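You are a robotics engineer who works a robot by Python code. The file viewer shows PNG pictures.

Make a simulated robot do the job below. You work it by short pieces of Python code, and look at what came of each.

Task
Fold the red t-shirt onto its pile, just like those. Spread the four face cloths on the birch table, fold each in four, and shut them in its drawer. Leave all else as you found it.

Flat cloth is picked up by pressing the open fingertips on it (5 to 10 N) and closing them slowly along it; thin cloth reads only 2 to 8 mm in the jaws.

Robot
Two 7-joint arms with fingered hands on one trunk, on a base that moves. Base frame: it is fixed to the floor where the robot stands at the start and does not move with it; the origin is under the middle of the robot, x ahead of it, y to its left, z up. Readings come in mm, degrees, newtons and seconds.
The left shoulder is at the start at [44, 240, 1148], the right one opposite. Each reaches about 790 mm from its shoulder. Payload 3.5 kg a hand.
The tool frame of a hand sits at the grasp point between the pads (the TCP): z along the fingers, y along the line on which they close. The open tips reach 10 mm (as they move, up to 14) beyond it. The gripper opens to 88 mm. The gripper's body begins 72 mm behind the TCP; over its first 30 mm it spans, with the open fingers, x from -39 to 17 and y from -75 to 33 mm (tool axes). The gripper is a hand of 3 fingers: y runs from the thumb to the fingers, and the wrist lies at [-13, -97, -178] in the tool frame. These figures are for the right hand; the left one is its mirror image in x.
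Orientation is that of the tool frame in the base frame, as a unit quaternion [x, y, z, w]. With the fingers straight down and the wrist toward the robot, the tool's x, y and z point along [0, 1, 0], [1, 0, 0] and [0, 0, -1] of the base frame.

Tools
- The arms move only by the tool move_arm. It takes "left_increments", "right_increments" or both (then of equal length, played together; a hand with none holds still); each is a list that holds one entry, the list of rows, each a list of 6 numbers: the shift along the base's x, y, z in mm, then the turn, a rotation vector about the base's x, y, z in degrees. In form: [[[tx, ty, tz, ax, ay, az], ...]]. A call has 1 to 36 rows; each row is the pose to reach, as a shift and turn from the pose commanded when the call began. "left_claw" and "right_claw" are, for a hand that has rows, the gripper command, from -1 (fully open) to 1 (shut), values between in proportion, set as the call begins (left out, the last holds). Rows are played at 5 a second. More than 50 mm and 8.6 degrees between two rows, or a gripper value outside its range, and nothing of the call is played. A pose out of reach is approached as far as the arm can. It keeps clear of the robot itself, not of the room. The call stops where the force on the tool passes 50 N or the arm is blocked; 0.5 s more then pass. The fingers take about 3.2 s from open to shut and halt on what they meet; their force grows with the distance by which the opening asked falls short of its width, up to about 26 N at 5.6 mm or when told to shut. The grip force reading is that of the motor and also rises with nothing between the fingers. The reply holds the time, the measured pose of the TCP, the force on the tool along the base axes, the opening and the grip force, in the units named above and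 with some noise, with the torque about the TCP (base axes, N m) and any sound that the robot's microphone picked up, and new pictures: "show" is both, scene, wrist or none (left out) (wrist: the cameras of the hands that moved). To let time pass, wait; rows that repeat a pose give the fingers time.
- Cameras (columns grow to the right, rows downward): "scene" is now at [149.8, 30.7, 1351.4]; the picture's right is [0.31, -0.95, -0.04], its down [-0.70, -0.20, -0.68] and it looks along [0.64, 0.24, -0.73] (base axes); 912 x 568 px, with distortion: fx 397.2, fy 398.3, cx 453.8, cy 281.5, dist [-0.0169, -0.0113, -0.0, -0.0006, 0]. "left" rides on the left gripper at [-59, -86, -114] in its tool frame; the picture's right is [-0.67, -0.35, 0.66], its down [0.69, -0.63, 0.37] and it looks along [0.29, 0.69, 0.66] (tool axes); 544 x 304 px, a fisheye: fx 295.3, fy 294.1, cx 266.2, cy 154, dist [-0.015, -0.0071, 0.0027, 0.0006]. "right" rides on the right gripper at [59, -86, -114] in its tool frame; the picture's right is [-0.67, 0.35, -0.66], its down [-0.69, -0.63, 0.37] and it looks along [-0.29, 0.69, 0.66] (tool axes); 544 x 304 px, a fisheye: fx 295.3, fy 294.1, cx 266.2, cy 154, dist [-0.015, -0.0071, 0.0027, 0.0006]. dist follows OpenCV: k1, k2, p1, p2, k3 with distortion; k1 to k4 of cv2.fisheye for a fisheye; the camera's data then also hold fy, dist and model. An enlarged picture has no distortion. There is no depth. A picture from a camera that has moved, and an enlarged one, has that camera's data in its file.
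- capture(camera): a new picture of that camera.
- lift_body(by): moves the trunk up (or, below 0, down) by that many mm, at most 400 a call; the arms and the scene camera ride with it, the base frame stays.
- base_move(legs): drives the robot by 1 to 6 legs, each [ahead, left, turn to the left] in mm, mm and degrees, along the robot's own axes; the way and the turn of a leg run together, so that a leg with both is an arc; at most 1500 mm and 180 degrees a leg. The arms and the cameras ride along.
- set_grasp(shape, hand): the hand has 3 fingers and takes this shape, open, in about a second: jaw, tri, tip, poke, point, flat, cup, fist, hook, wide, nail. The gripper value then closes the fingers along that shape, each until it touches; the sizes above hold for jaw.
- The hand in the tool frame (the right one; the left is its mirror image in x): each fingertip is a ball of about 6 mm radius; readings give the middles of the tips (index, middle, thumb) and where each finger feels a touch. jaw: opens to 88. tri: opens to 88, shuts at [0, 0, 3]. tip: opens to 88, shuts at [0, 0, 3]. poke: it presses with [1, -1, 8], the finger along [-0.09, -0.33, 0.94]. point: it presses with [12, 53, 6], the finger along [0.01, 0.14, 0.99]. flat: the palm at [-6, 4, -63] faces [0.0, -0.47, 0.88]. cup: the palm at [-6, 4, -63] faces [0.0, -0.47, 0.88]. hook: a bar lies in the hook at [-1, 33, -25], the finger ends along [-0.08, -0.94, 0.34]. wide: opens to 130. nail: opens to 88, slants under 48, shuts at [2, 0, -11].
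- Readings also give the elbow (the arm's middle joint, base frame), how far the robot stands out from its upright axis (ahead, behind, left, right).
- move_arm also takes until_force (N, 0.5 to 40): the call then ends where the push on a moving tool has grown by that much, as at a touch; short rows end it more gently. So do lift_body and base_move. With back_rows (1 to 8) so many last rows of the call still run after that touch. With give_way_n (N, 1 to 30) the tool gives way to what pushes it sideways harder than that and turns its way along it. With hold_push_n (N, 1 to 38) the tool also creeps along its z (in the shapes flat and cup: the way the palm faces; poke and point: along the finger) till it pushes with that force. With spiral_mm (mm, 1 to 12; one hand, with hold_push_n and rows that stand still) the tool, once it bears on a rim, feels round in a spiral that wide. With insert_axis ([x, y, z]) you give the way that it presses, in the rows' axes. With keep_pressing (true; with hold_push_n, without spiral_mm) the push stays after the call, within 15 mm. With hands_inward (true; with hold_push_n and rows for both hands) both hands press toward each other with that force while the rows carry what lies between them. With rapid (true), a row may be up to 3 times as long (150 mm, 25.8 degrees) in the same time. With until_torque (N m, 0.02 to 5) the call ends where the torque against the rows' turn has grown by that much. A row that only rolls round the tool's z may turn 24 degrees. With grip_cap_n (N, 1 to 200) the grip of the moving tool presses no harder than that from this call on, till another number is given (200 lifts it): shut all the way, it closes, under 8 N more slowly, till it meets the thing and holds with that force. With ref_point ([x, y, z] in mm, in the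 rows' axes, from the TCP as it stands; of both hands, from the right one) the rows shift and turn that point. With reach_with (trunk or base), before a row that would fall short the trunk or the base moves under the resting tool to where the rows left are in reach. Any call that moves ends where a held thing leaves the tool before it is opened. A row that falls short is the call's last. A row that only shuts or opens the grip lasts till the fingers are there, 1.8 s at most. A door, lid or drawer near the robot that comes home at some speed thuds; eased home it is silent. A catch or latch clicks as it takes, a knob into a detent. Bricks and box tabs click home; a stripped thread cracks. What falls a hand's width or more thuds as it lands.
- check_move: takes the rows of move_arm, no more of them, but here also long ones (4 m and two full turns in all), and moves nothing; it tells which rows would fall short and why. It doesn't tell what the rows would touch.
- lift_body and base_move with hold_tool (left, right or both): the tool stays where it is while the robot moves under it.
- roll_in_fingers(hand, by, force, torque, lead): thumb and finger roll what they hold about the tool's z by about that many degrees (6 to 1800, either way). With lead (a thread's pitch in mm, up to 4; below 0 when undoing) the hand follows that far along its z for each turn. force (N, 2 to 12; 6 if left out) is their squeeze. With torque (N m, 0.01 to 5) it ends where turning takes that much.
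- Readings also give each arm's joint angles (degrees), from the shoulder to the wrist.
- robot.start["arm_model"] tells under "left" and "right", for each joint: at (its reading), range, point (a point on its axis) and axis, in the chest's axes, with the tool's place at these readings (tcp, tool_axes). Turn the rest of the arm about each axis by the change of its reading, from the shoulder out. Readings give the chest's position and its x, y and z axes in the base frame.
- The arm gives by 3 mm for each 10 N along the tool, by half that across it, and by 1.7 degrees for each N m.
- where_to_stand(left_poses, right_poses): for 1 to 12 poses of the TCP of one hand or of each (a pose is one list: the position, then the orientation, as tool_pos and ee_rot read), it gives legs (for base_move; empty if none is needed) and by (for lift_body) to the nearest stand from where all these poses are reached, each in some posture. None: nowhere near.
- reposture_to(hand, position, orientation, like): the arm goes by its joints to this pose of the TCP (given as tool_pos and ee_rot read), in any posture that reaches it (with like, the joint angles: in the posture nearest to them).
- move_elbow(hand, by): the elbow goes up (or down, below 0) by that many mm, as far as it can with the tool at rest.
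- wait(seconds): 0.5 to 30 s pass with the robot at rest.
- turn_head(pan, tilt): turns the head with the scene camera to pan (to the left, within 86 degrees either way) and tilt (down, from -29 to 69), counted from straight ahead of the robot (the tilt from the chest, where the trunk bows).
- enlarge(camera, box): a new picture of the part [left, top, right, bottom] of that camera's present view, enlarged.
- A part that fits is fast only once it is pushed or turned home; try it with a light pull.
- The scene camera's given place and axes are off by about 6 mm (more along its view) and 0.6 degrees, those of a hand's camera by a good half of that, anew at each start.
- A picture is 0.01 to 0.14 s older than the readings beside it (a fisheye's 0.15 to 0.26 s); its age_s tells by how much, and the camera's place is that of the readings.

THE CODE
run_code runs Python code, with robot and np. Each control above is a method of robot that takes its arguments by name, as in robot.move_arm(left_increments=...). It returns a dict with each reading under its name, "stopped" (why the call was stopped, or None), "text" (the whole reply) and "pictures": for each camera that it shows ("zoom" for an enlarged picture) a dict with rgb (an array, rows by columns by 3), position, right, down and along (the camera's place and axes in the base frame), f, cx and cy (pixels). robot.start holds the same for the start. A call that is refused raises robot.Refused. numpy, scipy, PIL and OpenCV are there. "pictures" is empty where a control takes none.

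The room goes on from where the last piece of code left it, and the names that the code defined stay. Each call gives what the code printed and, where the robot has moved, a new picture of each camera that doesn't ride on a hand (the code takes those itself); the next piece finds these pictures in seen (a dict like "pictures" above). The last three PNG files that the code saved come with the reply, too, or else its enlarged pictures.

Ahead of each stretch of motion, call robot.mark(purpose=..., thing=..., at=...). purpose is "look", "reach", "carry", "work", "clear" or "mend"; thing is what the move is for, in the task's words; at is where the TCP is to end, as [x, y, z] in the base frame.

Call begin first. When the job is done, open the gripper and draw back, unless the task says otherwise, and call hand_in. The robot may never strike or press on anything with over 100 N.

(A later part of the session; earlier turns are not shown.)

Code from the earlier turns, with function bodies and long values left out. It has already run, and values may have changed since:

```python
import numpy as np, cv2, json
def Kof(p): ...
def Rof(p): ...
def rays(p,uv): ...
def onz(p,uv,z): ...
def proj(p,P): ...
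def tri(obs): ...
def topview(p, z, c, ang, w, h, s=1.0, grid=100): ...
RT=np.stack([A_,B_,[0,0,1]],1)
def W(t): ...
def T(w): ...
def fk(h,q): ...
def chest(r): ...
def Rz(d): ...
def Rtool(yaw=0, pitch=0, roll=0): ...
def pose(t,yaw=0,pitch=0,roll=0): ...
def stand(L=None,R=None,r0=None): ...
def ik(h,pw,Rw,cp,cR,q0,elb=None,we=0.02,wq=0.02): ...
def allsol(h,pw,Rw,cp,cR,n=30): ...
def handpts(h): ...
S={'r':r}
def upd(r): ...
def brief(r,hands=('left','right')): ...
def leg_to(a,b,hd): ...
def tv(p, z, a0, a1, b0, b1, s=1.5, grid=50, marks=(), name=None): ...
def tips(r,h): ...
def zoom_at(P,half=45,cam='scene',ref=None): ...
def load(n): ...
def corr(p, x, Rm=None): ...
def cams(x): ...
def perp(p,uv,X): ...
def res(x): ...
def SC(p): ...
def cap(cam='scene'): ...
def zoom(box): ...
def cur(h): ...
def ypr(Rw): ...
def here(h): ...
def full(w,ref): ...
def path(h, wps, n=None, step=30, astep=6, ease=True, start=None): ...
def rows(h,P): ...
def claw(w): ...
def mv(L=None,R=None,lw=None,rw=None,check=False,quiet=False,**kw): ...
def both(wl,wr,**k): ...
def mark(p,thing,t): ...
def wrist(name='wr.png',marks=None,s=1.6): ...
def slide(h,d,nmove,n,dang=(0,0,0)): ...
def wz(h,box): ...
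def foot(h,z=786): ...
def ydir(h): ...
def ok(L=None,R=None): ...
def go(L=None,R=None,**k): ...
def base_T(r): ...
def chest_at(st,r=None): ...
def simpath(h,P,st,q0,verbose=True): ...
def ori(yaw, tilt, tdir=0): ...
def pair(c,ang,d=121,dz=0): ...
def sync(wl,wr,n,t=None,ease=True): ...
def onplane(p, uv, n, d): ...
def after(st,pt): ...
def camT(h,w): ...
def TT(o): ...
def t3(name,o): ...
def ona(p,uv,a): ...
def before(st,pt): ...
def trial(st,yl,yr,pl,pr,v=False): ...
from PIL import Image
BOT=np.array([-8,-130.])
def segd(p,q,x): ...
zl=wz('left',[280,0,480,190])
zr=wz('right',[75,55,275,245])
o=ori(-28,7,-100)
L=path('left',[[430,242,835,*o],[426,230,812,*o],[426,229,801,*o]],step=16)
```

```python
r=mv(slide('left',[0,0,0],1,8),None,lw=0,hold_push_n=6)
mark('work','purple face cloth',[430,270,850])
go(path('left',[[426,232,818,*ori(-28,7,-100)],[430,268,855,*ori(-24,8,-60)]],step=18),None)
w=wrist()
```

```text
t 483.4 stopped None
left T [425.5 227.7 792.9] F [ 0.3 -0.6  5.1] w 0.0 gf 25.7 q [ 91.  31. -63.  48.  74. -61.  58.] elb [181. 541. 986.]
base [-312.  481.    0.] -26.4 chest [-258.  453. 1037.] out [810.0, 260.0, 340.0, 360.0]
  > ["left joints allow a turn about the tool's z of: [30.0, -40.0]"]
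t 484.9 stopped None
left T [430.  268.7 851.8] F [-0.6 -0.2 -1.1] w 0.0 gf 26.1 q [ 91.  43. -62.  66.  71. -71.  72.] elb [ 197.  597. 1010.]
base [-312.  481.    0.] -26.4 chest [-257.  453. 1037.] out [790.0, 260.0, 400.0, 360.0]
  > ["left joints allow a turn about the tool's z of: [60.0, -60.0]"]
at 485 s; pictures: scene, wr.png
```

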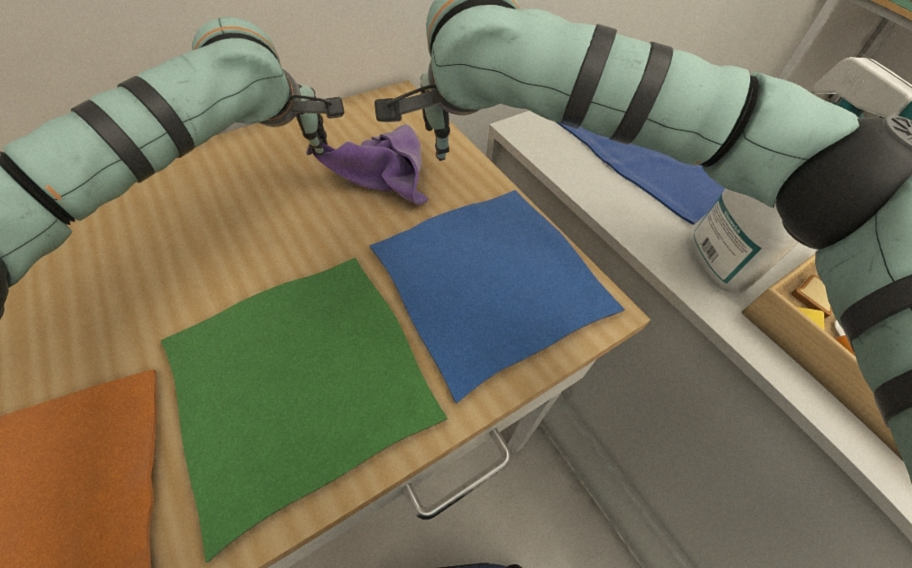

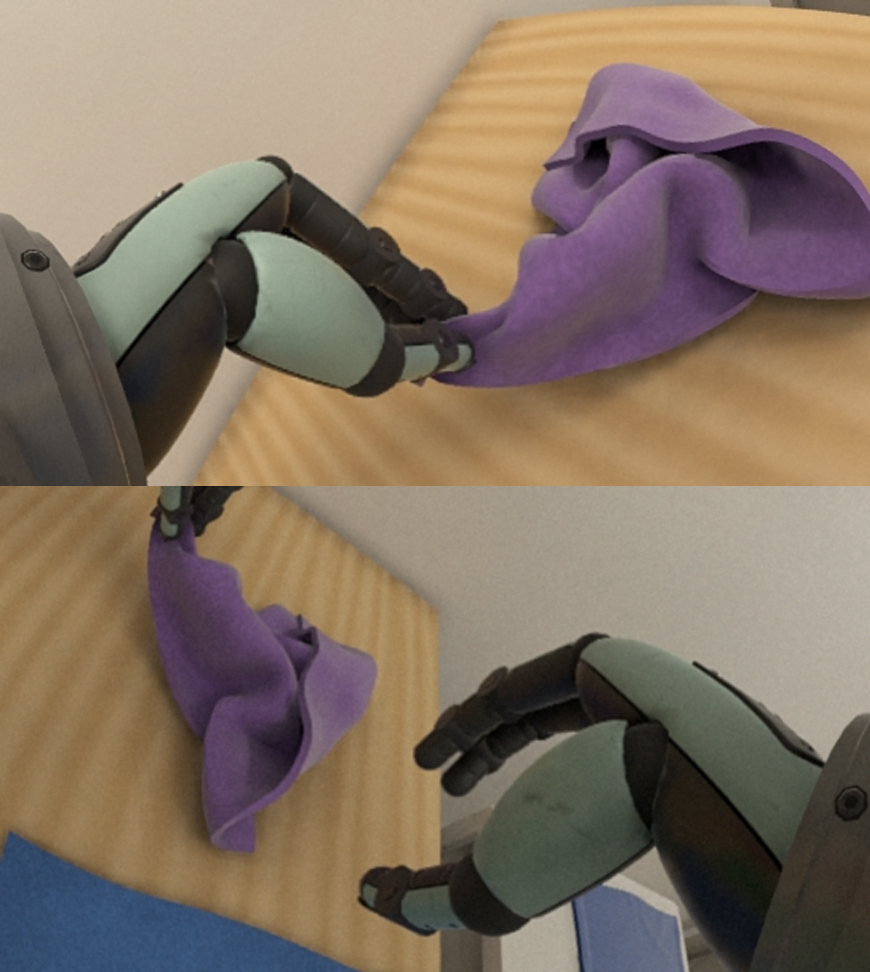

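```python
mark('work','purple face cloth',[445,420,895])
L,R=both([[445,420,895,-22,10,0]],[[295,215,900,-15,8,0]],step=22)
go(L,R)
w=wrist()
zs=zoom([200,110,420,270]); Image.fromarray(zs['rgb']).save('zs.png')
```

```text
t 487.8 stopped None
left T [444.8 419.3 894.9] F [ 0.9  0.1 -1.9] w 0.0 gf 26.4 q [ 85.  68. -59.  90.  73. -72.  73.] elb [ 186.  730. 1039.]
right T [294.9 214.6 899.8] F [ 0.7 -0.2 -2.5] w 40.0 gf 0.1 q [102.  33. -68.  82.  74. -86.  89.] elb [ -53.   56. 1044.]
base [-312.  481.    0.] -26.4 chest [-257.  453. 1038.] out [740.0, 260.0, 510.0, 320.0]
  > ["left joints allow a turn about the tool's z of: [90.0, -110.0]", "right joints allow a turn about the tool's z of: [80.0, -90.0]"]
at 488 s; pictures: scene, wr.png, zs.png
```

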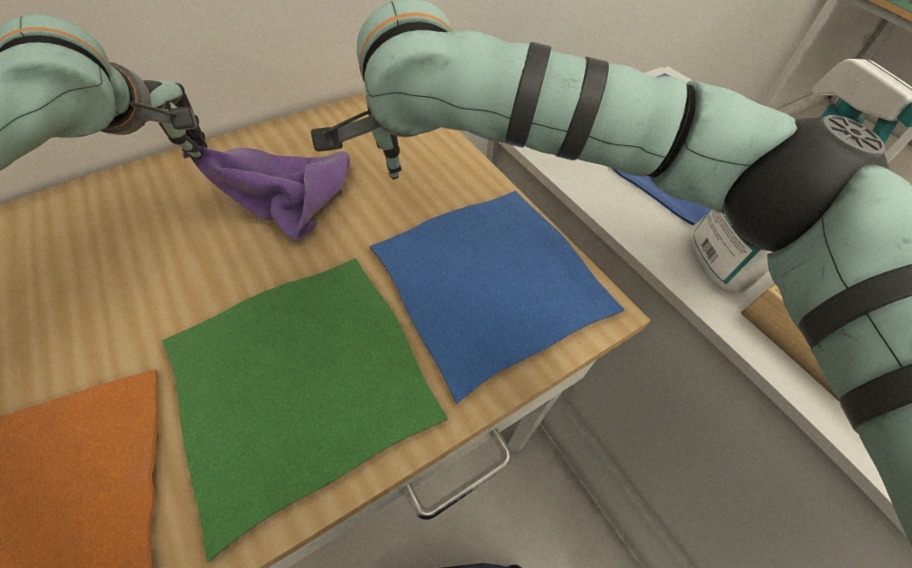

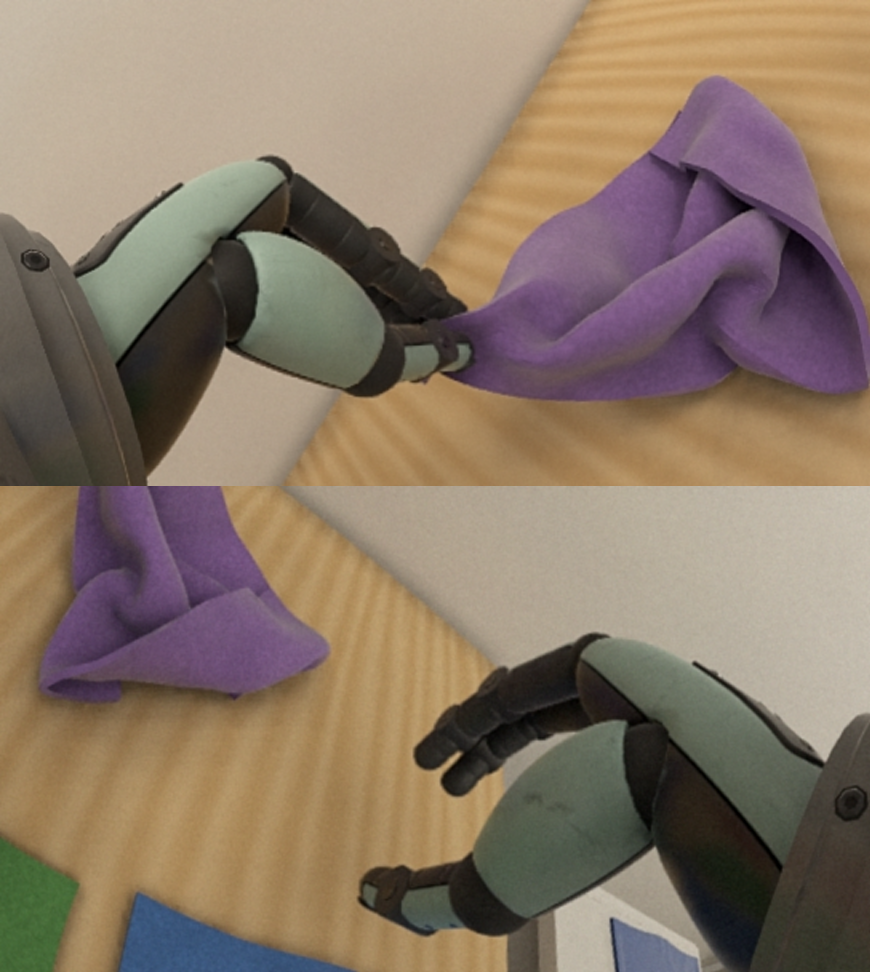

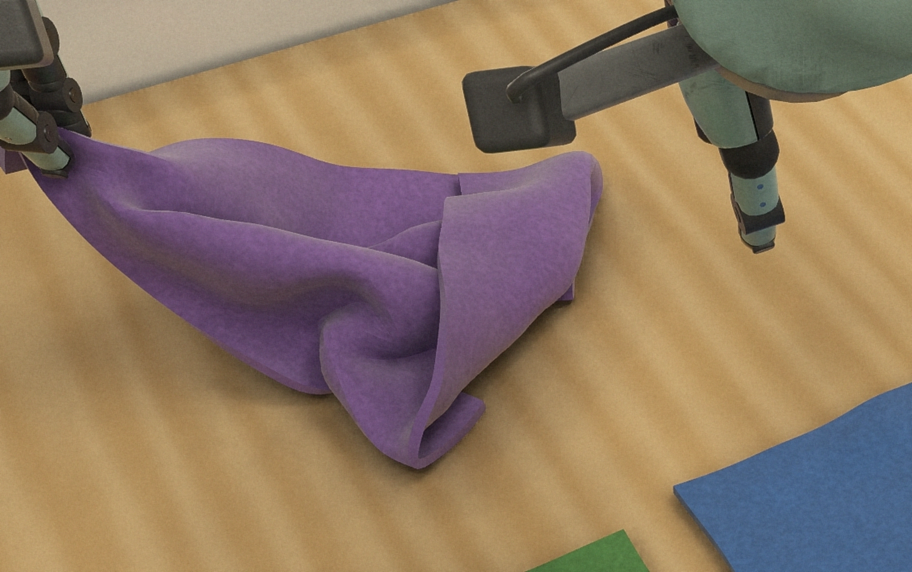

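```python
mark('work','purple face cloth',[430,400,1125])
L=path('left',[[440,400,980,-22,22,0],[430,400,1125,-22,45,0]],step=30)
go(L,None)
w=wrist()
```

```text
t 490.1 stopped None
left T [ 430.   400.6 1125.8] F [ 1.2  1.5 -0.4] w 0.0 gf 25.6 q [ 95.  75. -50. 104.  52. -74.  86.] elb [ 175.  748. 1094.]
base [-312.  481.    0.] -26.4 chest [-257.  454. 1039.] out [710.0, 260.0, 530.0, 320.0]
  > ["left joints allow a turn about the tool's z of: [270.0, -70.0]"]
at 490 s; pictures: scene, wr.png
```

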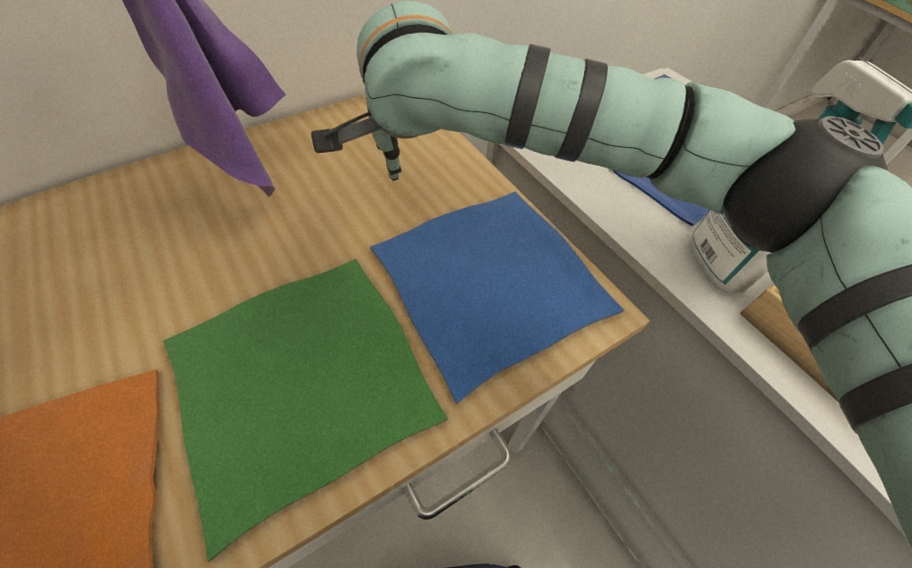

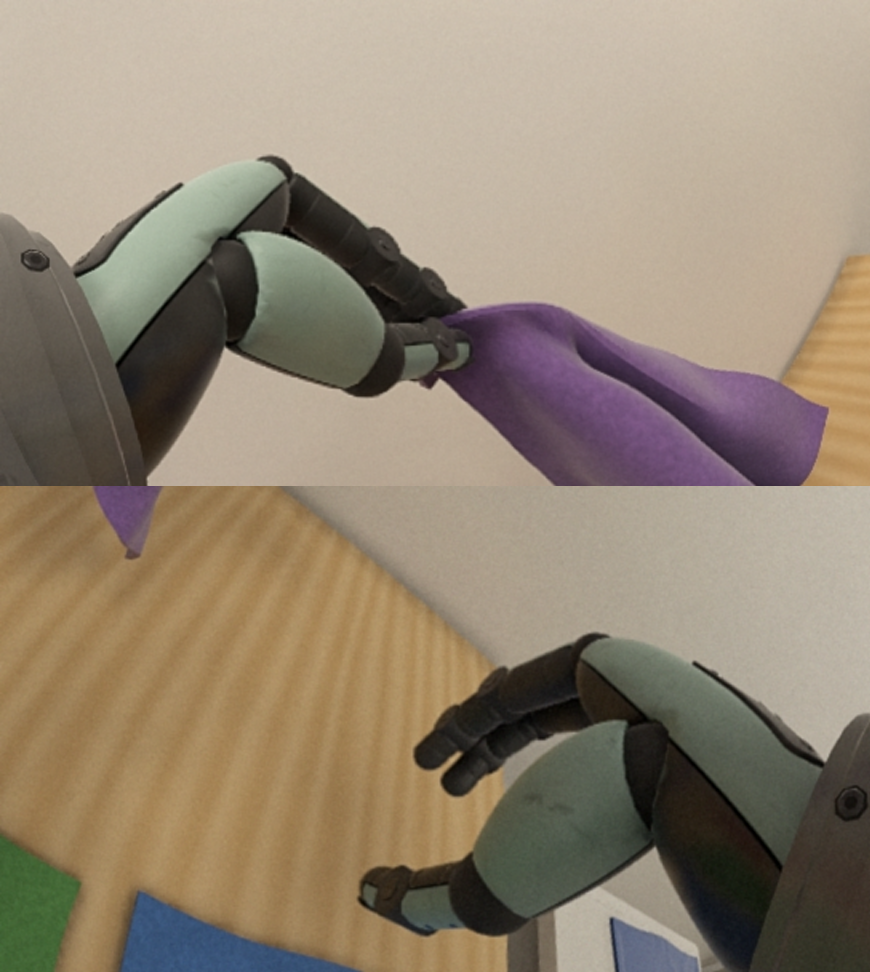

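```python
mark('look','purple face cloth',[430,400,1125])
upd(robot.turn_head(pan=15,tilt=24))
p1=cap('scene'); u=proj(p1,W([[430,380,960]]))[0]; print(u)
zs=zoom([u[0]-130,u[1]-130,u[0]+130,u[1]+130]); Image.fromarray(zs['rgb']).save('zs.png')
zl=wz('left',[270,140,544,304]); Image.fromarray(zl['rgb']).save('zl.png')
cl=cap('left'); cr=cap('right')
```

```text
[406.16762432 212.21868374]
at 492 s; pictures: scene, zs.png, zl.png
```

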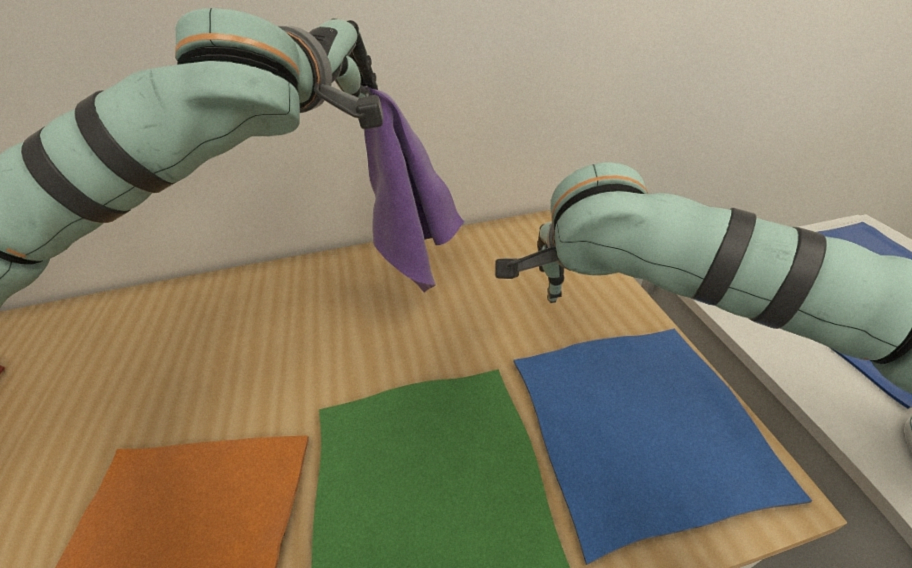

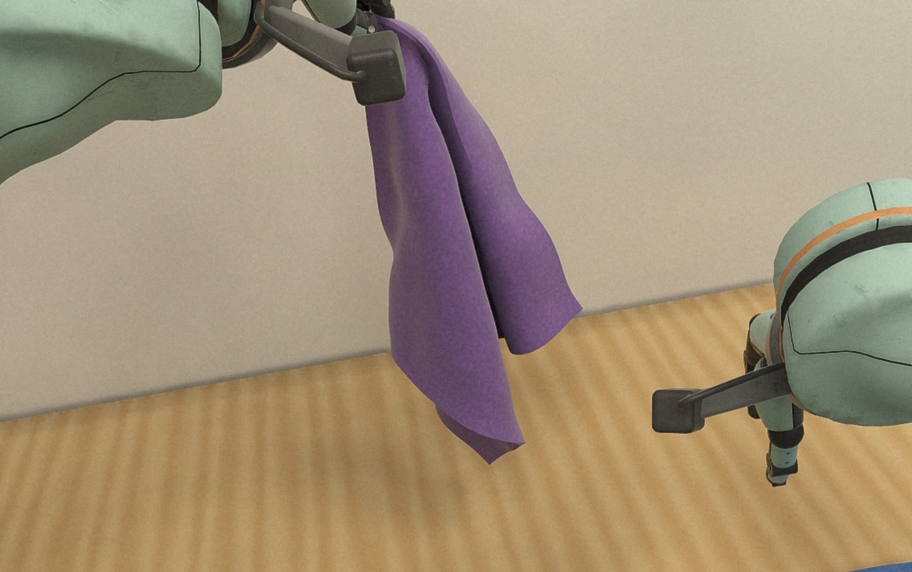

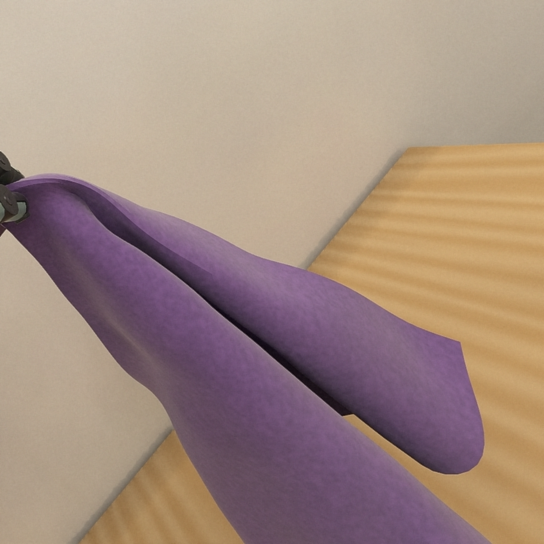

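```python
C=t3('C',[(zl,(460,342)),(zs,(582,308))])
C2=t3('C low',[(zl,(462,473)),(zs,(522,354))])
C3=t3('C edge',[(zl,(335,277)),(zs,(540,222))])
C4=t3('C in',[(zl,(352,414)),(zs,(503,338))])
Bt=t3('B',[(cr,(131/1.6,(558-486)/1.6)),(zs,(490,463))])
Bt2=t3('B2',[(cr,(142/1.6,(552-486)/1.6)),(zs,(524,442))])
g=here('left')[:3]; print(np.linalg.norm(C-g),np.linalg.norm(Bt-g),np.linalg.norm(C-Bt))
```

```text
C [418. 302. 935.] [1.7 1.7]
C low [411. 347. 912.] [1.8 1.8]
C edge [ 409.  326. 1005.] [1.6 1.6]
C in [458. 352. 898.] [0.4 0.4]
B [460. 376. 775.] [4.6 4.6]
B2 [399. 352. 841.] [4.9 4.9]
214.85313249513436 352.5173511488811 180.84514577098716
at 492 s; pictures: none, as the robot has not moved
```

```python
print(ori(16,55,106), ori(0,30,90))
for st in [(-495,770,0),(-490,790,-5),(-480,760,5)]:
    print('stand',st)
    PL=np.array([[100,940,1170,-15,45,0],[40,1070,1060,-10,25,0],[0,1078,1020,-10,15,0],[60,1076,930,-10,10,0],[160,1072,850,-10,5,0],[222,1068,800,-10,0,0]],float)
    PR=np.array([[110,865,990,*ori(16,55,106)],[30,865,1060,20,25,0],[-10,875,1020,20,15,0],[50,873,930,20,10,0],[150,870,850,20,5,0],[215,866,800,20,0,0]],float)
    for h,P in (('left',PL),('right',PR)):
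        PP=np.vstack([P[:1]]*4+[P])
        o=simpath(h,PP,st,S['r'][h+'_joint angles'],verbose=False)[4:]
        for i in range(len(P)):
            q,e,er,el=o[i]; print(h,P[i].round(),round(e,1),round(er,1),q.round(),el.round())
```

```text
[np.float64(16.000000000000004), np.float64(-0.0), np.float64(55.00000000000001)] [np.float64(0.0), np.float64(-0.0), np.float64(30.000000000000004)]
stand (-495, 770, 0)
left [ 100.  940. 1170.  -15.   45.    0.] 0.0 0.0 [ 99.  82. -45. 121.  69. -70.  81.] [-205. 1241. 1121.]
left [  40. 1070. 1060.  -10.   25.    0.] 0.0 0.0 [ 91. 112. -55. 128.  89. -53.  63.] [-344. 1285. 1144.]
left [   0. 1078. 1020.  -10.   15.    0.] 0.0 0.0 [ 90. 116. -56. 132.  99. -57.  59.] [-366. 1285. 1149.]
left [  60. 1076.  930.  -10.   10.    0.] 0.0 0.0 [ 83. 101. -63. 122.  84. -55.  62.] [-290. 1284. 1112.]
left [ 160. 1072.  850.  -10.    5.    0.] 0.0 0.0 [ 82.  79. -67.  95.  83. -54.  51.] [-195. 1246. 1053.]
left [ 222. 1068.  800.  -10.    0.    0.] 0.0 0.0 [ 83.  62. -68.  70.  91. -55.  36.] [-140. 1193. 1015.]
right [110. 865. 990.  16.  -0.  55.] 0.0 0.0 [ 86.  35. -44.  88.  90. -58.  83.] [-86. 465. 980.]
right [  30.  865. 1060.   20.   25.    0.] 0.1 0.0 [ 117.   34.  -62.  109.   80. -107.  113.] [ -82.  517. 1128.]
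right [ -10.  875. 1020.   20.   15.    0.] 0.0 0.0 [ 119.   31.  -65.  110.   91. -110.  119.] [ -83.  535. 1133.]
right [ 50. 873. 930.  20.  10.   0.] 0.0 0.0 [107.  29. -70. 100.  78. -98. 106.] [ -71.  531. 1067.]
right [150. 870. 850.  20.   5.   0.] 0.1 0.0 [101.  21. -71.  71.  72. -77.  80.] [ -73.  560. 1021.]
right [215. 866. 800.  20.   0.   0.] 0.2 0.0 [101.   5. -67.  31.  77. -62.  49.] [ -93.  638. 1002.]
stand (-490, 790, -5)
left [ 100.  940. 1170.  -15.   45.    0.] 0.0 0.0 [ 99.  89. -44. 125.  70. -74.  86.] [-187. 1252. 1128.]
left [  40. 1070. 1060.  -10.   25.    0.] 0.1 0.0 [ 95. 120. -58. 133.  89. -53.  67.] [-339. 1292. 1152.]
left [   0. 1078. 1020.  -10.   15.    0.] 0.0 0.0 [ 93. 125. -60. 137.  99. -56.  62.] [-363. 1290. 1156.]
left [  60. 1076.  930.  -10.   10.    0.] 0.0 0.0 [ 85. 110. -67. 129.  82. -53.  67.] [-281. 1292. 1131.]
left [ 160. 1072.  850.  -10.    5.    0.] 0.0 0.0 [ 83.  87. -72. 103.  80. -51.  58.] [-182. 1261. 1074.]
left [ 222. 1068.  800.  -10.    0.    0.] 0.0 0.0 [ 83.  72. -73.  79.  88. -52.  43.] [-127. 1216. 1034.]
right [110. 865. 990.  16.  -0.  55.] 0.0 0.0 [ 88.  29. -43.  84.  92. -59.  78.] [-102.  477.  978.]
right [  30.  865. 1060.   20.   25.    0.] 0.0 0.0 [ 116.   31.  -60.  108.   79. -105.  109.] [ -96.  518. 1118.]
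right [ -10.  875. 1020.   20.   15.    0.] 0.0 0.0 [ 118.   28.  -63.  109.   90. -109.  116.] [ -96.  534. 1125.]
right [ 50. 873. 930.  20.  10.   0.] 0.0 0.0 [107.  25. -68.  99.  77. -96. 102.] [ -87.  533. 1060.]
right [150. 870. 850.  20.   5.   0.] 0.1 0.0 [101.  16. -70.  68.  71. -75.  76.] [ -89.  568. 1016.]
right [215. 866. 800.  20.   0.   0.] 1.1 0.1 [105.  -5. -64.  16.  79. -58.  37.] [-119.  675. 1008.]
stand (-480, 760, 5)
left [ 100.  940. 1170.  -15.   45.    0.] 0.0 0.0 [101.  77. -46. 120.  68. -70.  80.] [-207. 1239. 1119.]
left [  40. 1070. 1060.  -10.   25.    0.] 0.0 0.0 [ 91. 105. -52. 127.  89. -55.  63.] [-341. 1287. 1135.]
left [   0. 1078. 1020.  -10.   15.    0.] 0.0 0.0 [ 90. 110. -54. 131.  99. -59.  60.] [-364. 1287. 1140.]
left [  60. 1076.  930.  -10.   10.    0.] 0.0 0.0 [ 83.  94. -60. 121.  85. -58.  61.] [-290. 1285. 1099.]
left [ 160. 1072.  850.  -10.    5.    0.] 0.0 0.0 [ 83.  72. -66.  94.  83. -57.  49.] [-198. 1244. 1041.]
left [ 222. 1068.  800.  -10.    0.    0.] 0.0 0.0 [ 85.  56. -66.  67.  90. -57.  34.] [-143. 1187. 1006.]
right [110. 865. 990.  16.  -0.  55.] 0.0 0.0 [ 83.  43. -44.  97.  85. -58.  92.] [-55. 448. 980.]
right [  30.  865. 1060.   20.   25.    0.] 0.1 0.0 [ 120.   40.  -66.  115.   85. -111.  122.] [ -53.  519. 1148.]
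right [ -10.  875. 1020.   20.   15.    0.] 0.0 0.0 [ 122.   36.  -69.  115.   96. -112.  128.] [ -54.  540. 1154.]
right [ 50. 873. 930.  20.  10.   0.] 0.0 0.0 [ 109.   35.  -72.  107.   81. -101.  115.] [ -38.  532. 1083.]
right [150. 870. 850.  20.   5.   0.] 0.0 0.0 [101.  29. -74.  82.  72. -80.  90.] [ -36.  546. 1030.]
right [215. 866. 800.  20.   0.   0.] 0.1 0.0 [ 98.  19. -73.  53.  76. -68.  66.] [ -44.  592. 1003.]
at 492 s; pictures: none, as the robot has not moved
```

```python
st=(-482,738,5); hd=base_T(S['r'])[2]; dh=hd-st[2]
pl=before(st,[95,960,1170]); pr=before(st,[120,765,1035])
oR=ori(21,45,111); oR[0]+=dh
mark('carry','purple face cloth',[95,960,1170])
L,R=both([[*pl,-10+dh,45,0]],[[*pr,*oR]],step=20)
o=simpath('right',R,base_T(S['r']),S['r']['right_joint angles'],verbose=False); print([x[3].round().tolist() for x in o], [round(np.linalg.norm(x[3][:2]-BOT)) for x in o])
print(pl,pr,leg_to(*st))
```

```text
[[-57.0, 47.0, 1043.0], [-65.0, 35.0, 1044.0], [-76.0, 22.0, 1045.0], [-87.0, 9.0, 1045.0], [-99.0, -3.0, 1045.0], [-111.0, -14.0, 1043.0], [-121.0, -22.0, 1042.0], [-130.0, -29.0, 1040.0], [-137.0, -34.0, 1038.0], [-141.0, -37.0, 1036.0]] [184, 175, 166, 160, 156, 155, 156, 158, 161, 163]
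[ 296.  370. 1170.] [ 216.  191. 1035.] [-217.60660625768307, 223.3257230297477, 31.4]
at 492 s; pictures: none, as the robot has not moved
```

```python
go(L,R,rw=46)
r=upd(robot.base_move(legs=[leg_to(*st)])); brief(r)
w=wrist()
p1=cap('scene'); u=proj(p1,W([[110,900,1000]]))[0]; print(u)
zs=zoom([u[0]-130,u[1]-130,u[0]+130,u[1]+130]); Image.fromarray(zs['rgb']).save('zs.png')
```

```text
t 497.2 stopped None
left T [ 295.3  368.8 1170. ] F [ 1.7  2.  -0.9] w 0.0 gf 26.3 q [ 99.  82. -44. 121.  69. -72.  82.] elb [ 157.  774. 1120.]
right T [ 215.4  190.5 1035.3] F [ 2.3 -0.7 -5.3] w 44.8 gf 0.0 q [ 90.  55. -43.  95. 109. -68.  76.] elb [-146.  -37. 1039.]
base [-312.  481.    0.] -26.4 chest [-258.  453. 1039.] out [660.0, 260.0, 540.0, 460.0]
  > ["left joints allow a turn about the tool's z of: [140.0, -60.0]", "right joints allow a turn about the tool's z of: [90.0, -110.0]"]
t 499.9 stopped None
left T [  99.4  954.8 1169.5] F [-0.2  0.5  0.6] w 0.0 gf 26.0 q [ 99.  82. -44. 121.  69. -72.  82.] elb [-228. 1232. 1120.]
right T [ 122.   760.3 1034.8] F [ 1.6  0.3 -3.9] w 44.8 gf 0.1 q [ 90.  55. -43.  95. 109. -68.  76.] elb [ -73.  381. 1039.]
base [-482.  741.    0.] 4.4 chest [-420.  744. 1039.] out [660.0, 260.0, 540.0, 460.0]
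[475.34546527 238.08134255]
at 500 s; pictures: scene, wr.png, zs.png
```

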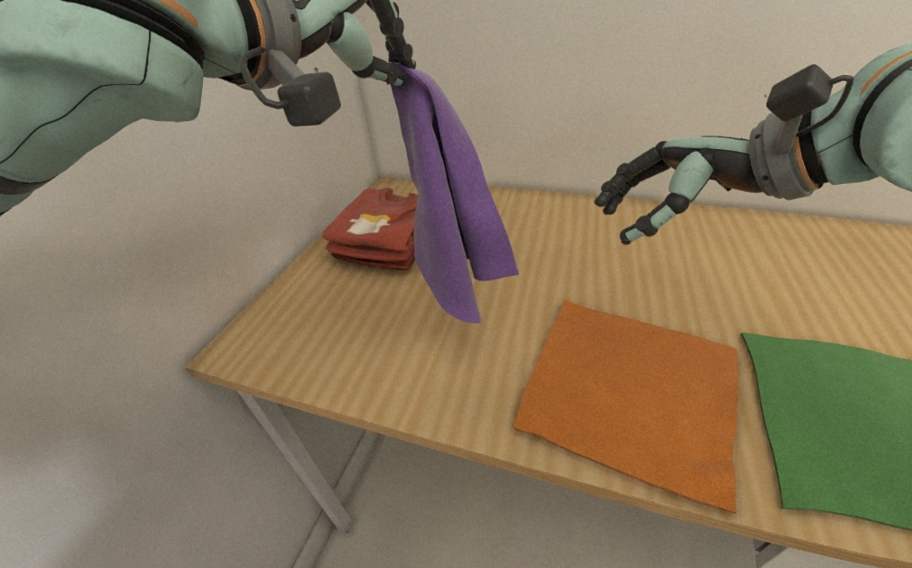

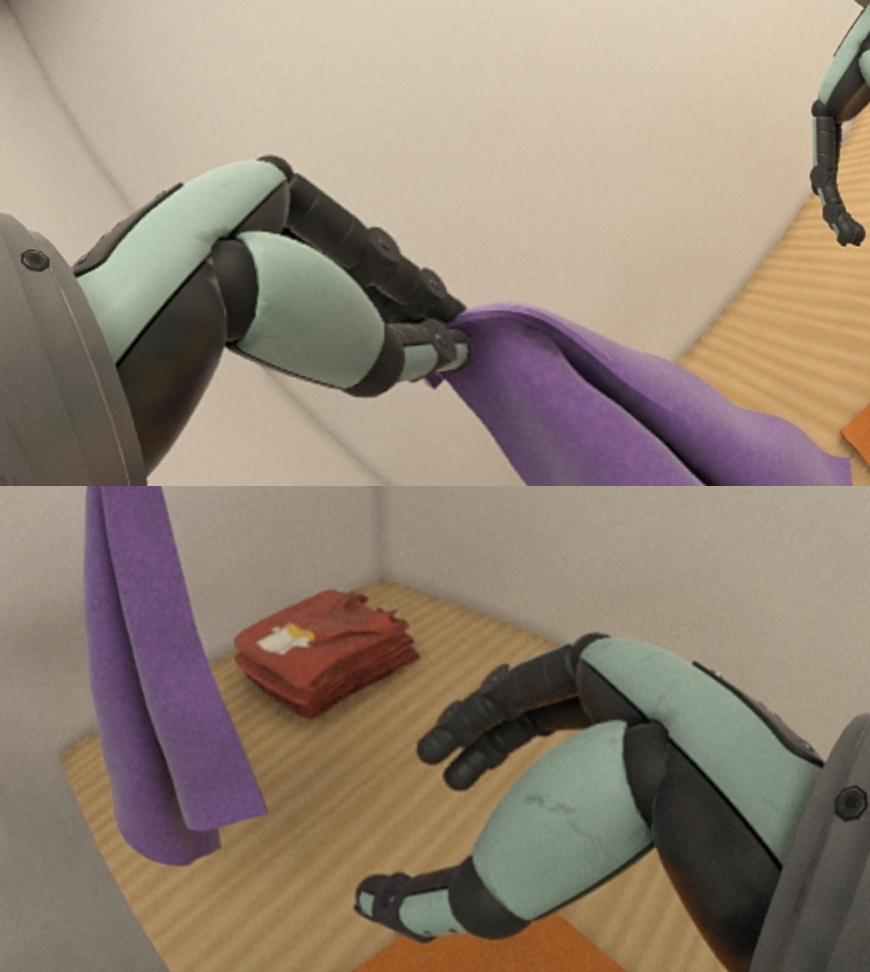

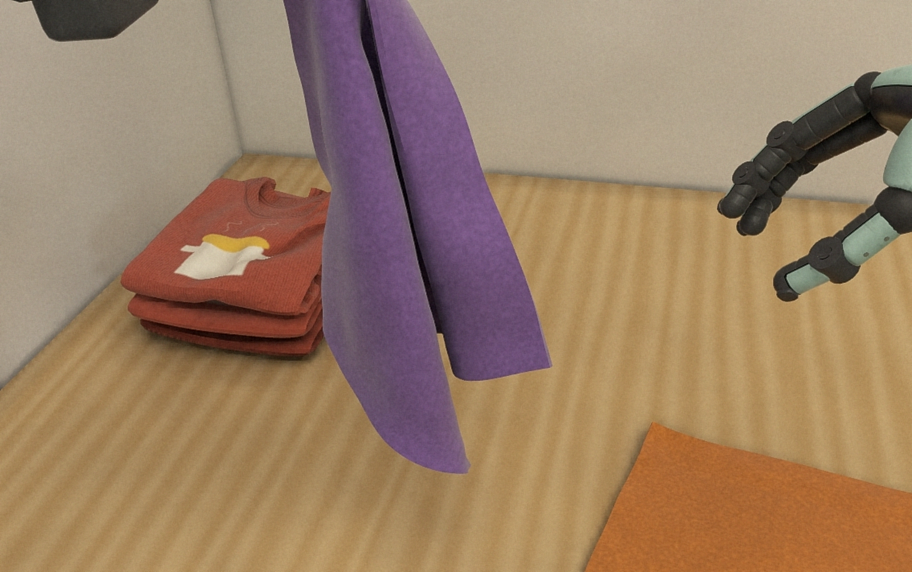

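```python
zr=wz('right',[50,80,220,250]); zl=wz('left',[420,200,544,304]); zs=zoom([430,180,560,310])
Image.fromarray(np.hstack([zl['rgb'],zr['rgb']])).save('zl.png'); Image.fromarray(zs['rgb']).save('zs.png')
```

```text
at 503 s; pictures: zl.png, zs.png
```

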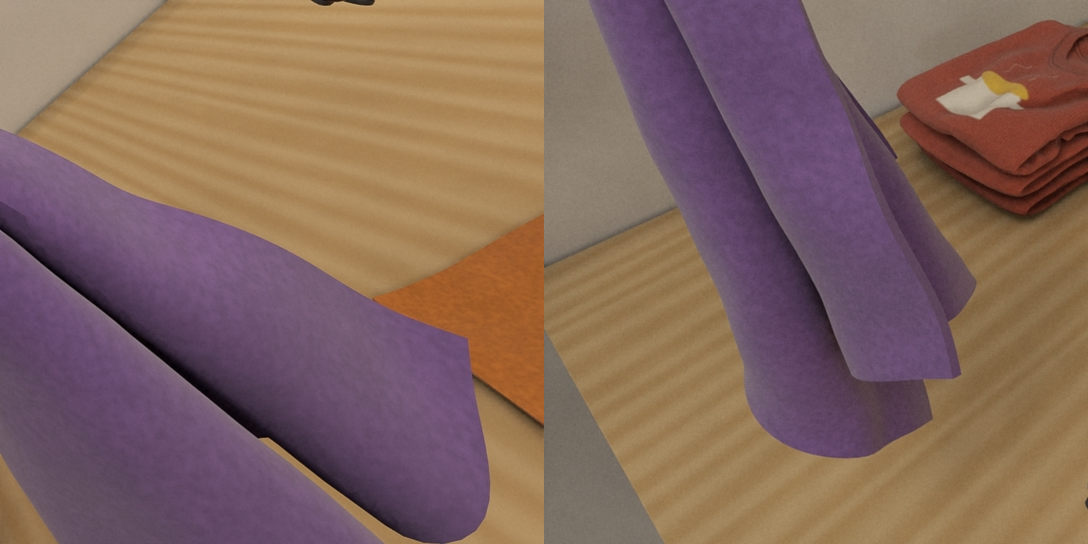

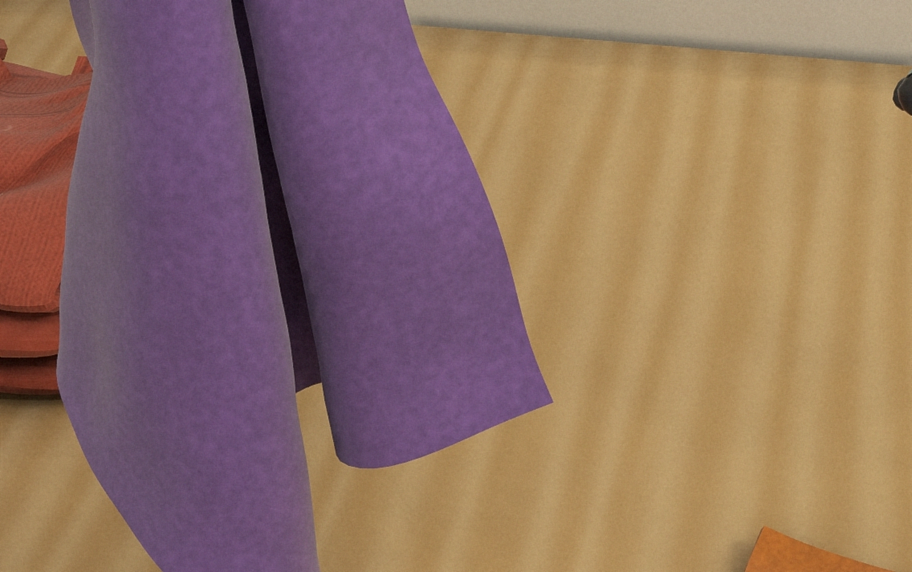

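```python
C=t3('C',[(zl,(467,339)),(zr,(954-544,377)),(zs,(553,402))])
C2=t3('C low',[(zl,(460,540)),(zr,(862-544,380)),(zs,(365,468))])
C3=t3('C edge',[(zl,(290,250)),(zr,(872-544,200)),(zs,(478,178))])
t3('behind',[(zl,(262,437)),(zs,(315,383))])
u1=(C3-C)/np.linalg.norm(C3-C); u2=(C2-C)/np.linalg.norm(C2-C); n=np.cross(u2,u1); n/=np.linalg.norm(n); print(u1.round(2),u2.round(2),n.round(2), np.degrees(np.arctan2(n[1],n[0])))
```

```text
C [106. 852. 965.] [0.6 0.5 0.8]
C low [ 90. 896. 945.] [0.7 3.2 2.8]
C edge [ 106.  871. 1027.] [6.7 5.4 1.4]
behind [119. 916. 954.] [4.4 4.4]
[-0.    0.3   0.95] [-0.32  0.87 -0.39] [ 0.95  0.3  -0.09] 17.80277518491219
at 503 s; pictures: none, as the robot has not moved
```

```python
oR=ori(18,52,108); tgt=C+17*u1+18*u2; zax=RT.T@Rtool(*oR)[:,2]; print(tgt,zax)
mark('reach','purple face cloth',tgt)
go(None,path('right',[[*(tgt-55*zax),*oR],[*tgt,*oR]],step=20))
w=wrist()
```

```text
[100.59543405 872.48061814 974.07820894] [-0.24350871  0.74944276 -0.61566148]
t 505.5 stopped None
right T [100.2 872.6 974.2] F [ 2.7  1.  -2.4] w 44.8 gf 0.2 q [ 88.  40. -50.  96.  84. -56.  92.] elb [-54. 446. 994.]
base [-482.  741.    0.] 4.4 chest [-420.  744. 1039.] out [650.0, 260.0, 540.0, 390.0]
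  > ["right joints allow a turn about the tool's z of: [100.0, -110.0]"]
at 505 s; pictures: scene, wr.png
```

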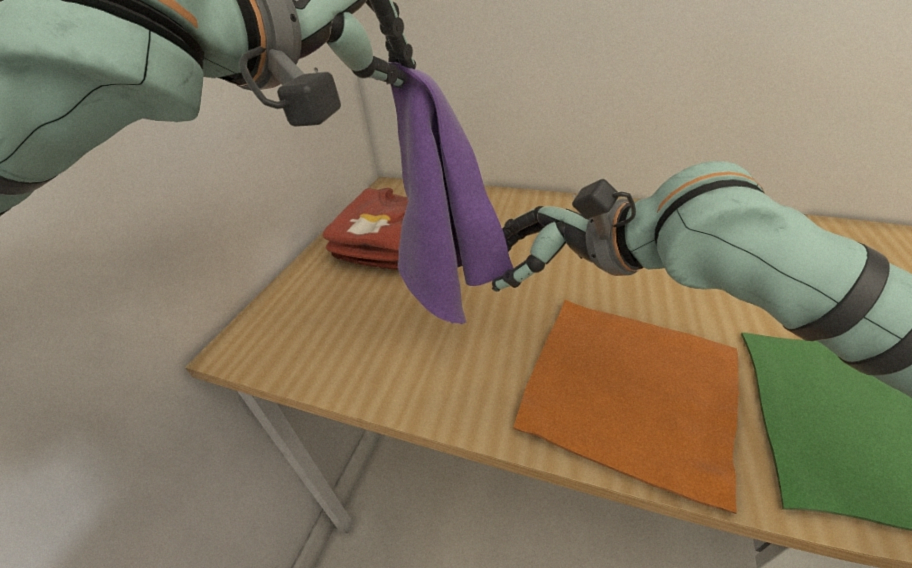

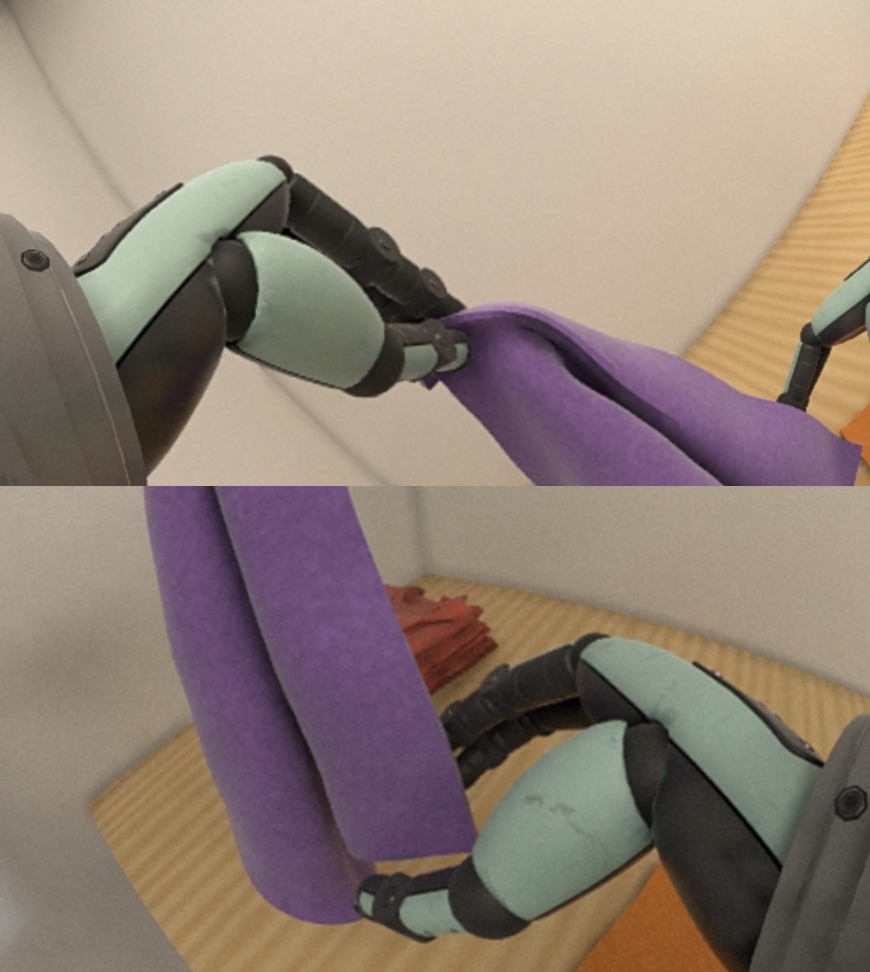

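```python
ims=[]
ZZ=[]
for k in range(2):
    zr=wz('right',[190,120,350,280]); zs=zoom([450,220,550,310]); ZZ.append((zr,zs))
    im=zr['rgb'].copy()
    for u in proj(zr,W([here('right')[:3]])): cv2.circle(im,(int(u[0]),int(u[1])),4,(0,255,255),-1)
    i2=zs['rgb'].copy()
    for u in proj(zs,W([here('right')[:3]])): cv2.circle(i2,(int(u[0]),int(u[1])),4,(0,255,255),-1)
    ims.append(np.hstack([im,i2[:544]]))
Image.fromarray(np.vstack(ims)).save('zz.png')
```

```text
at 507 s; pictures: zz.png
```

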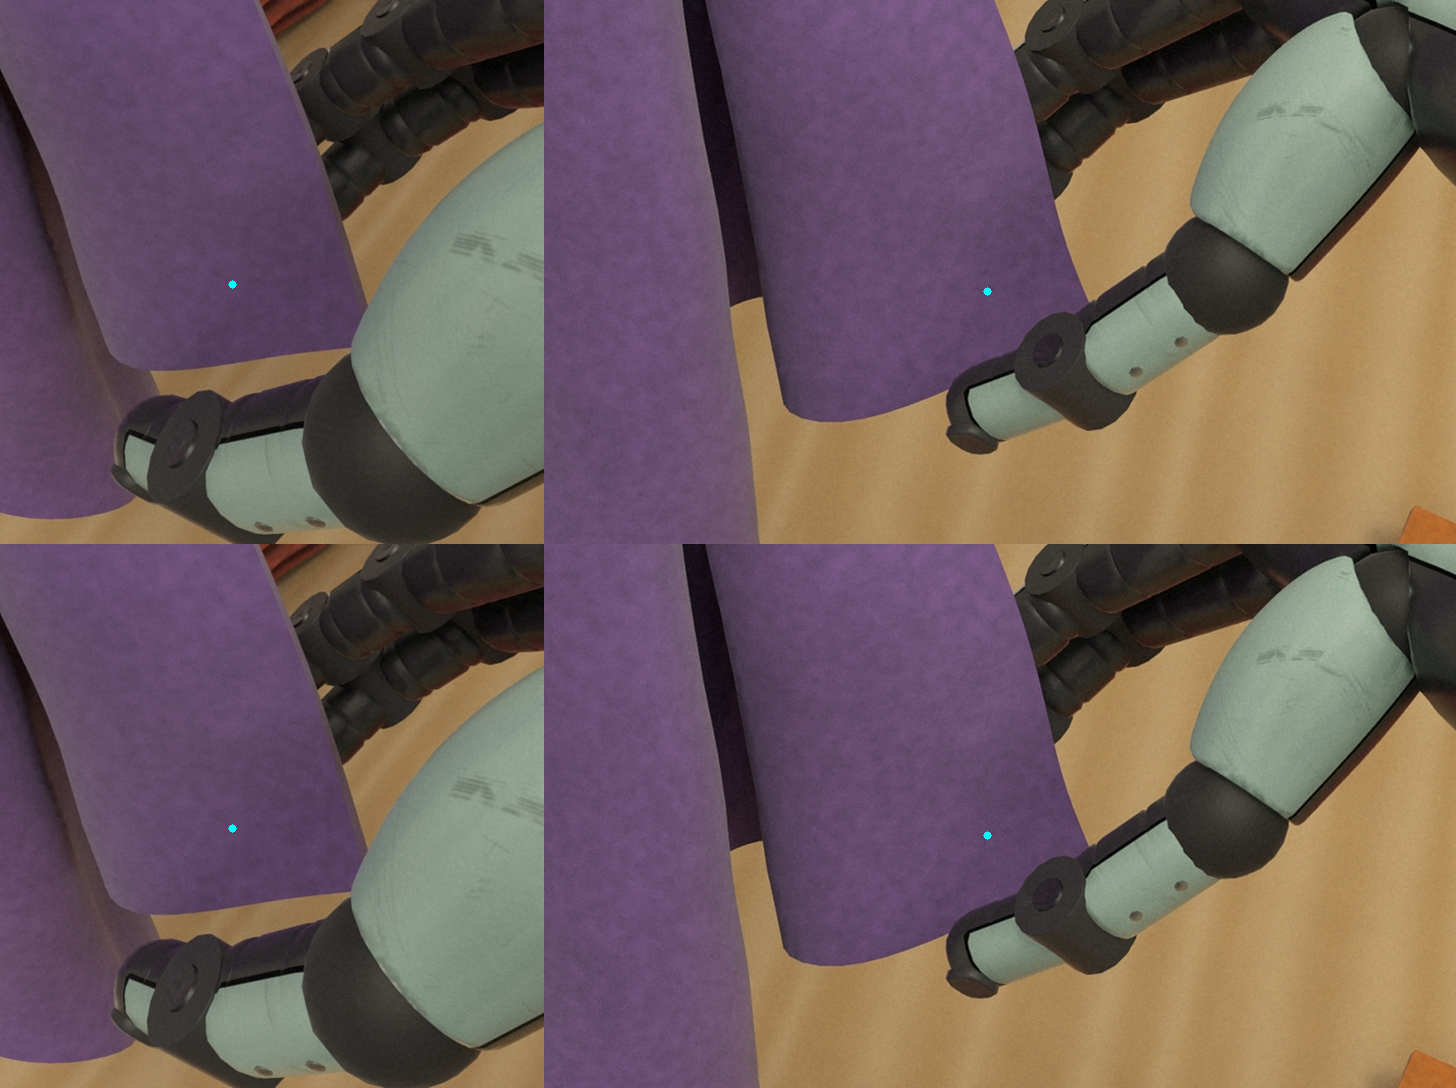

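```python
r=mv(None,slide('right',[0,0,0],1,9),rw=0)
mark('work','purple face cloth',[35,872,1060])
oL=[-10,22,0]; oR=[15,18,22]
L,R=both([[40,1075,1062,*oL]],[[35,872,1062,*oR]],n=12)
print(np.linalg.norm(L[:,:3]-R[:,:3],axis=1).round())
o=simpath('left',L,base_T(S['r']),S['r']['left_joint angles'],verbose=False); print([x[3].round()[1] for x in o])
go(L,R)
w=wrist()
```

```text
t 511.3 stopped None
right T [100.  872.7 974.6] F [ 2.6  1.5 -2.3] w 0.0 gf 26.5 q [ 88.  40. -50.  96.  84. -56.  92.] elb [-54. 446. 994.]
base [-482.  741.    0.] 4.4 chest [-420.  744. 1039.] out [640.0, 260.0, 540.0, 390.0]
  > ["right joints allow a turn about the tool's z of: [100.0, -110.0]"]
[205. 197. 189. 181. 176. 173. 173. 177. 183. 190. 197. 203.]
[np.float64(1236.0), np.float64(1240.0), np.float64(1245.0), np.float64(1251.0), np.float64(1255.0), np.float64(1259.0), np.float64(1262.0), np.float64(1264.0), np.float64(1265.0), np.float64(1266.0), np.float64(1266.0), np.float64(1266.0)]
t 514.2 stopped None
left T [  39.6 1075.  1062.4] F [ 0.1  1.4 -0.5] w 0.0 gf 26.2 q [ 85. 108. -46. 123.  98. -56.  54.] elb [-352. 1267. 1137.]
right T [  34.7  872.3 1061.9] F [ 2.2 -0.  -1.8] w 0.0 gf 26.0 q [113.  41. -59. 111.  82. -92. 119.] elb [ -52.  481. 1120.]
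base [-482.  741.    0.] 4.4 chest [-421.  745. 1039.] out [570.0, 260.0, 590.0, 350.0]
  > ["left joints allow a turn about the tool's z of: [90.0, -70.0]", "right joints allow a turn about the tool's z of: [90.0, -160.0]"]
at 514 s; pictures: scene, wr.png
```

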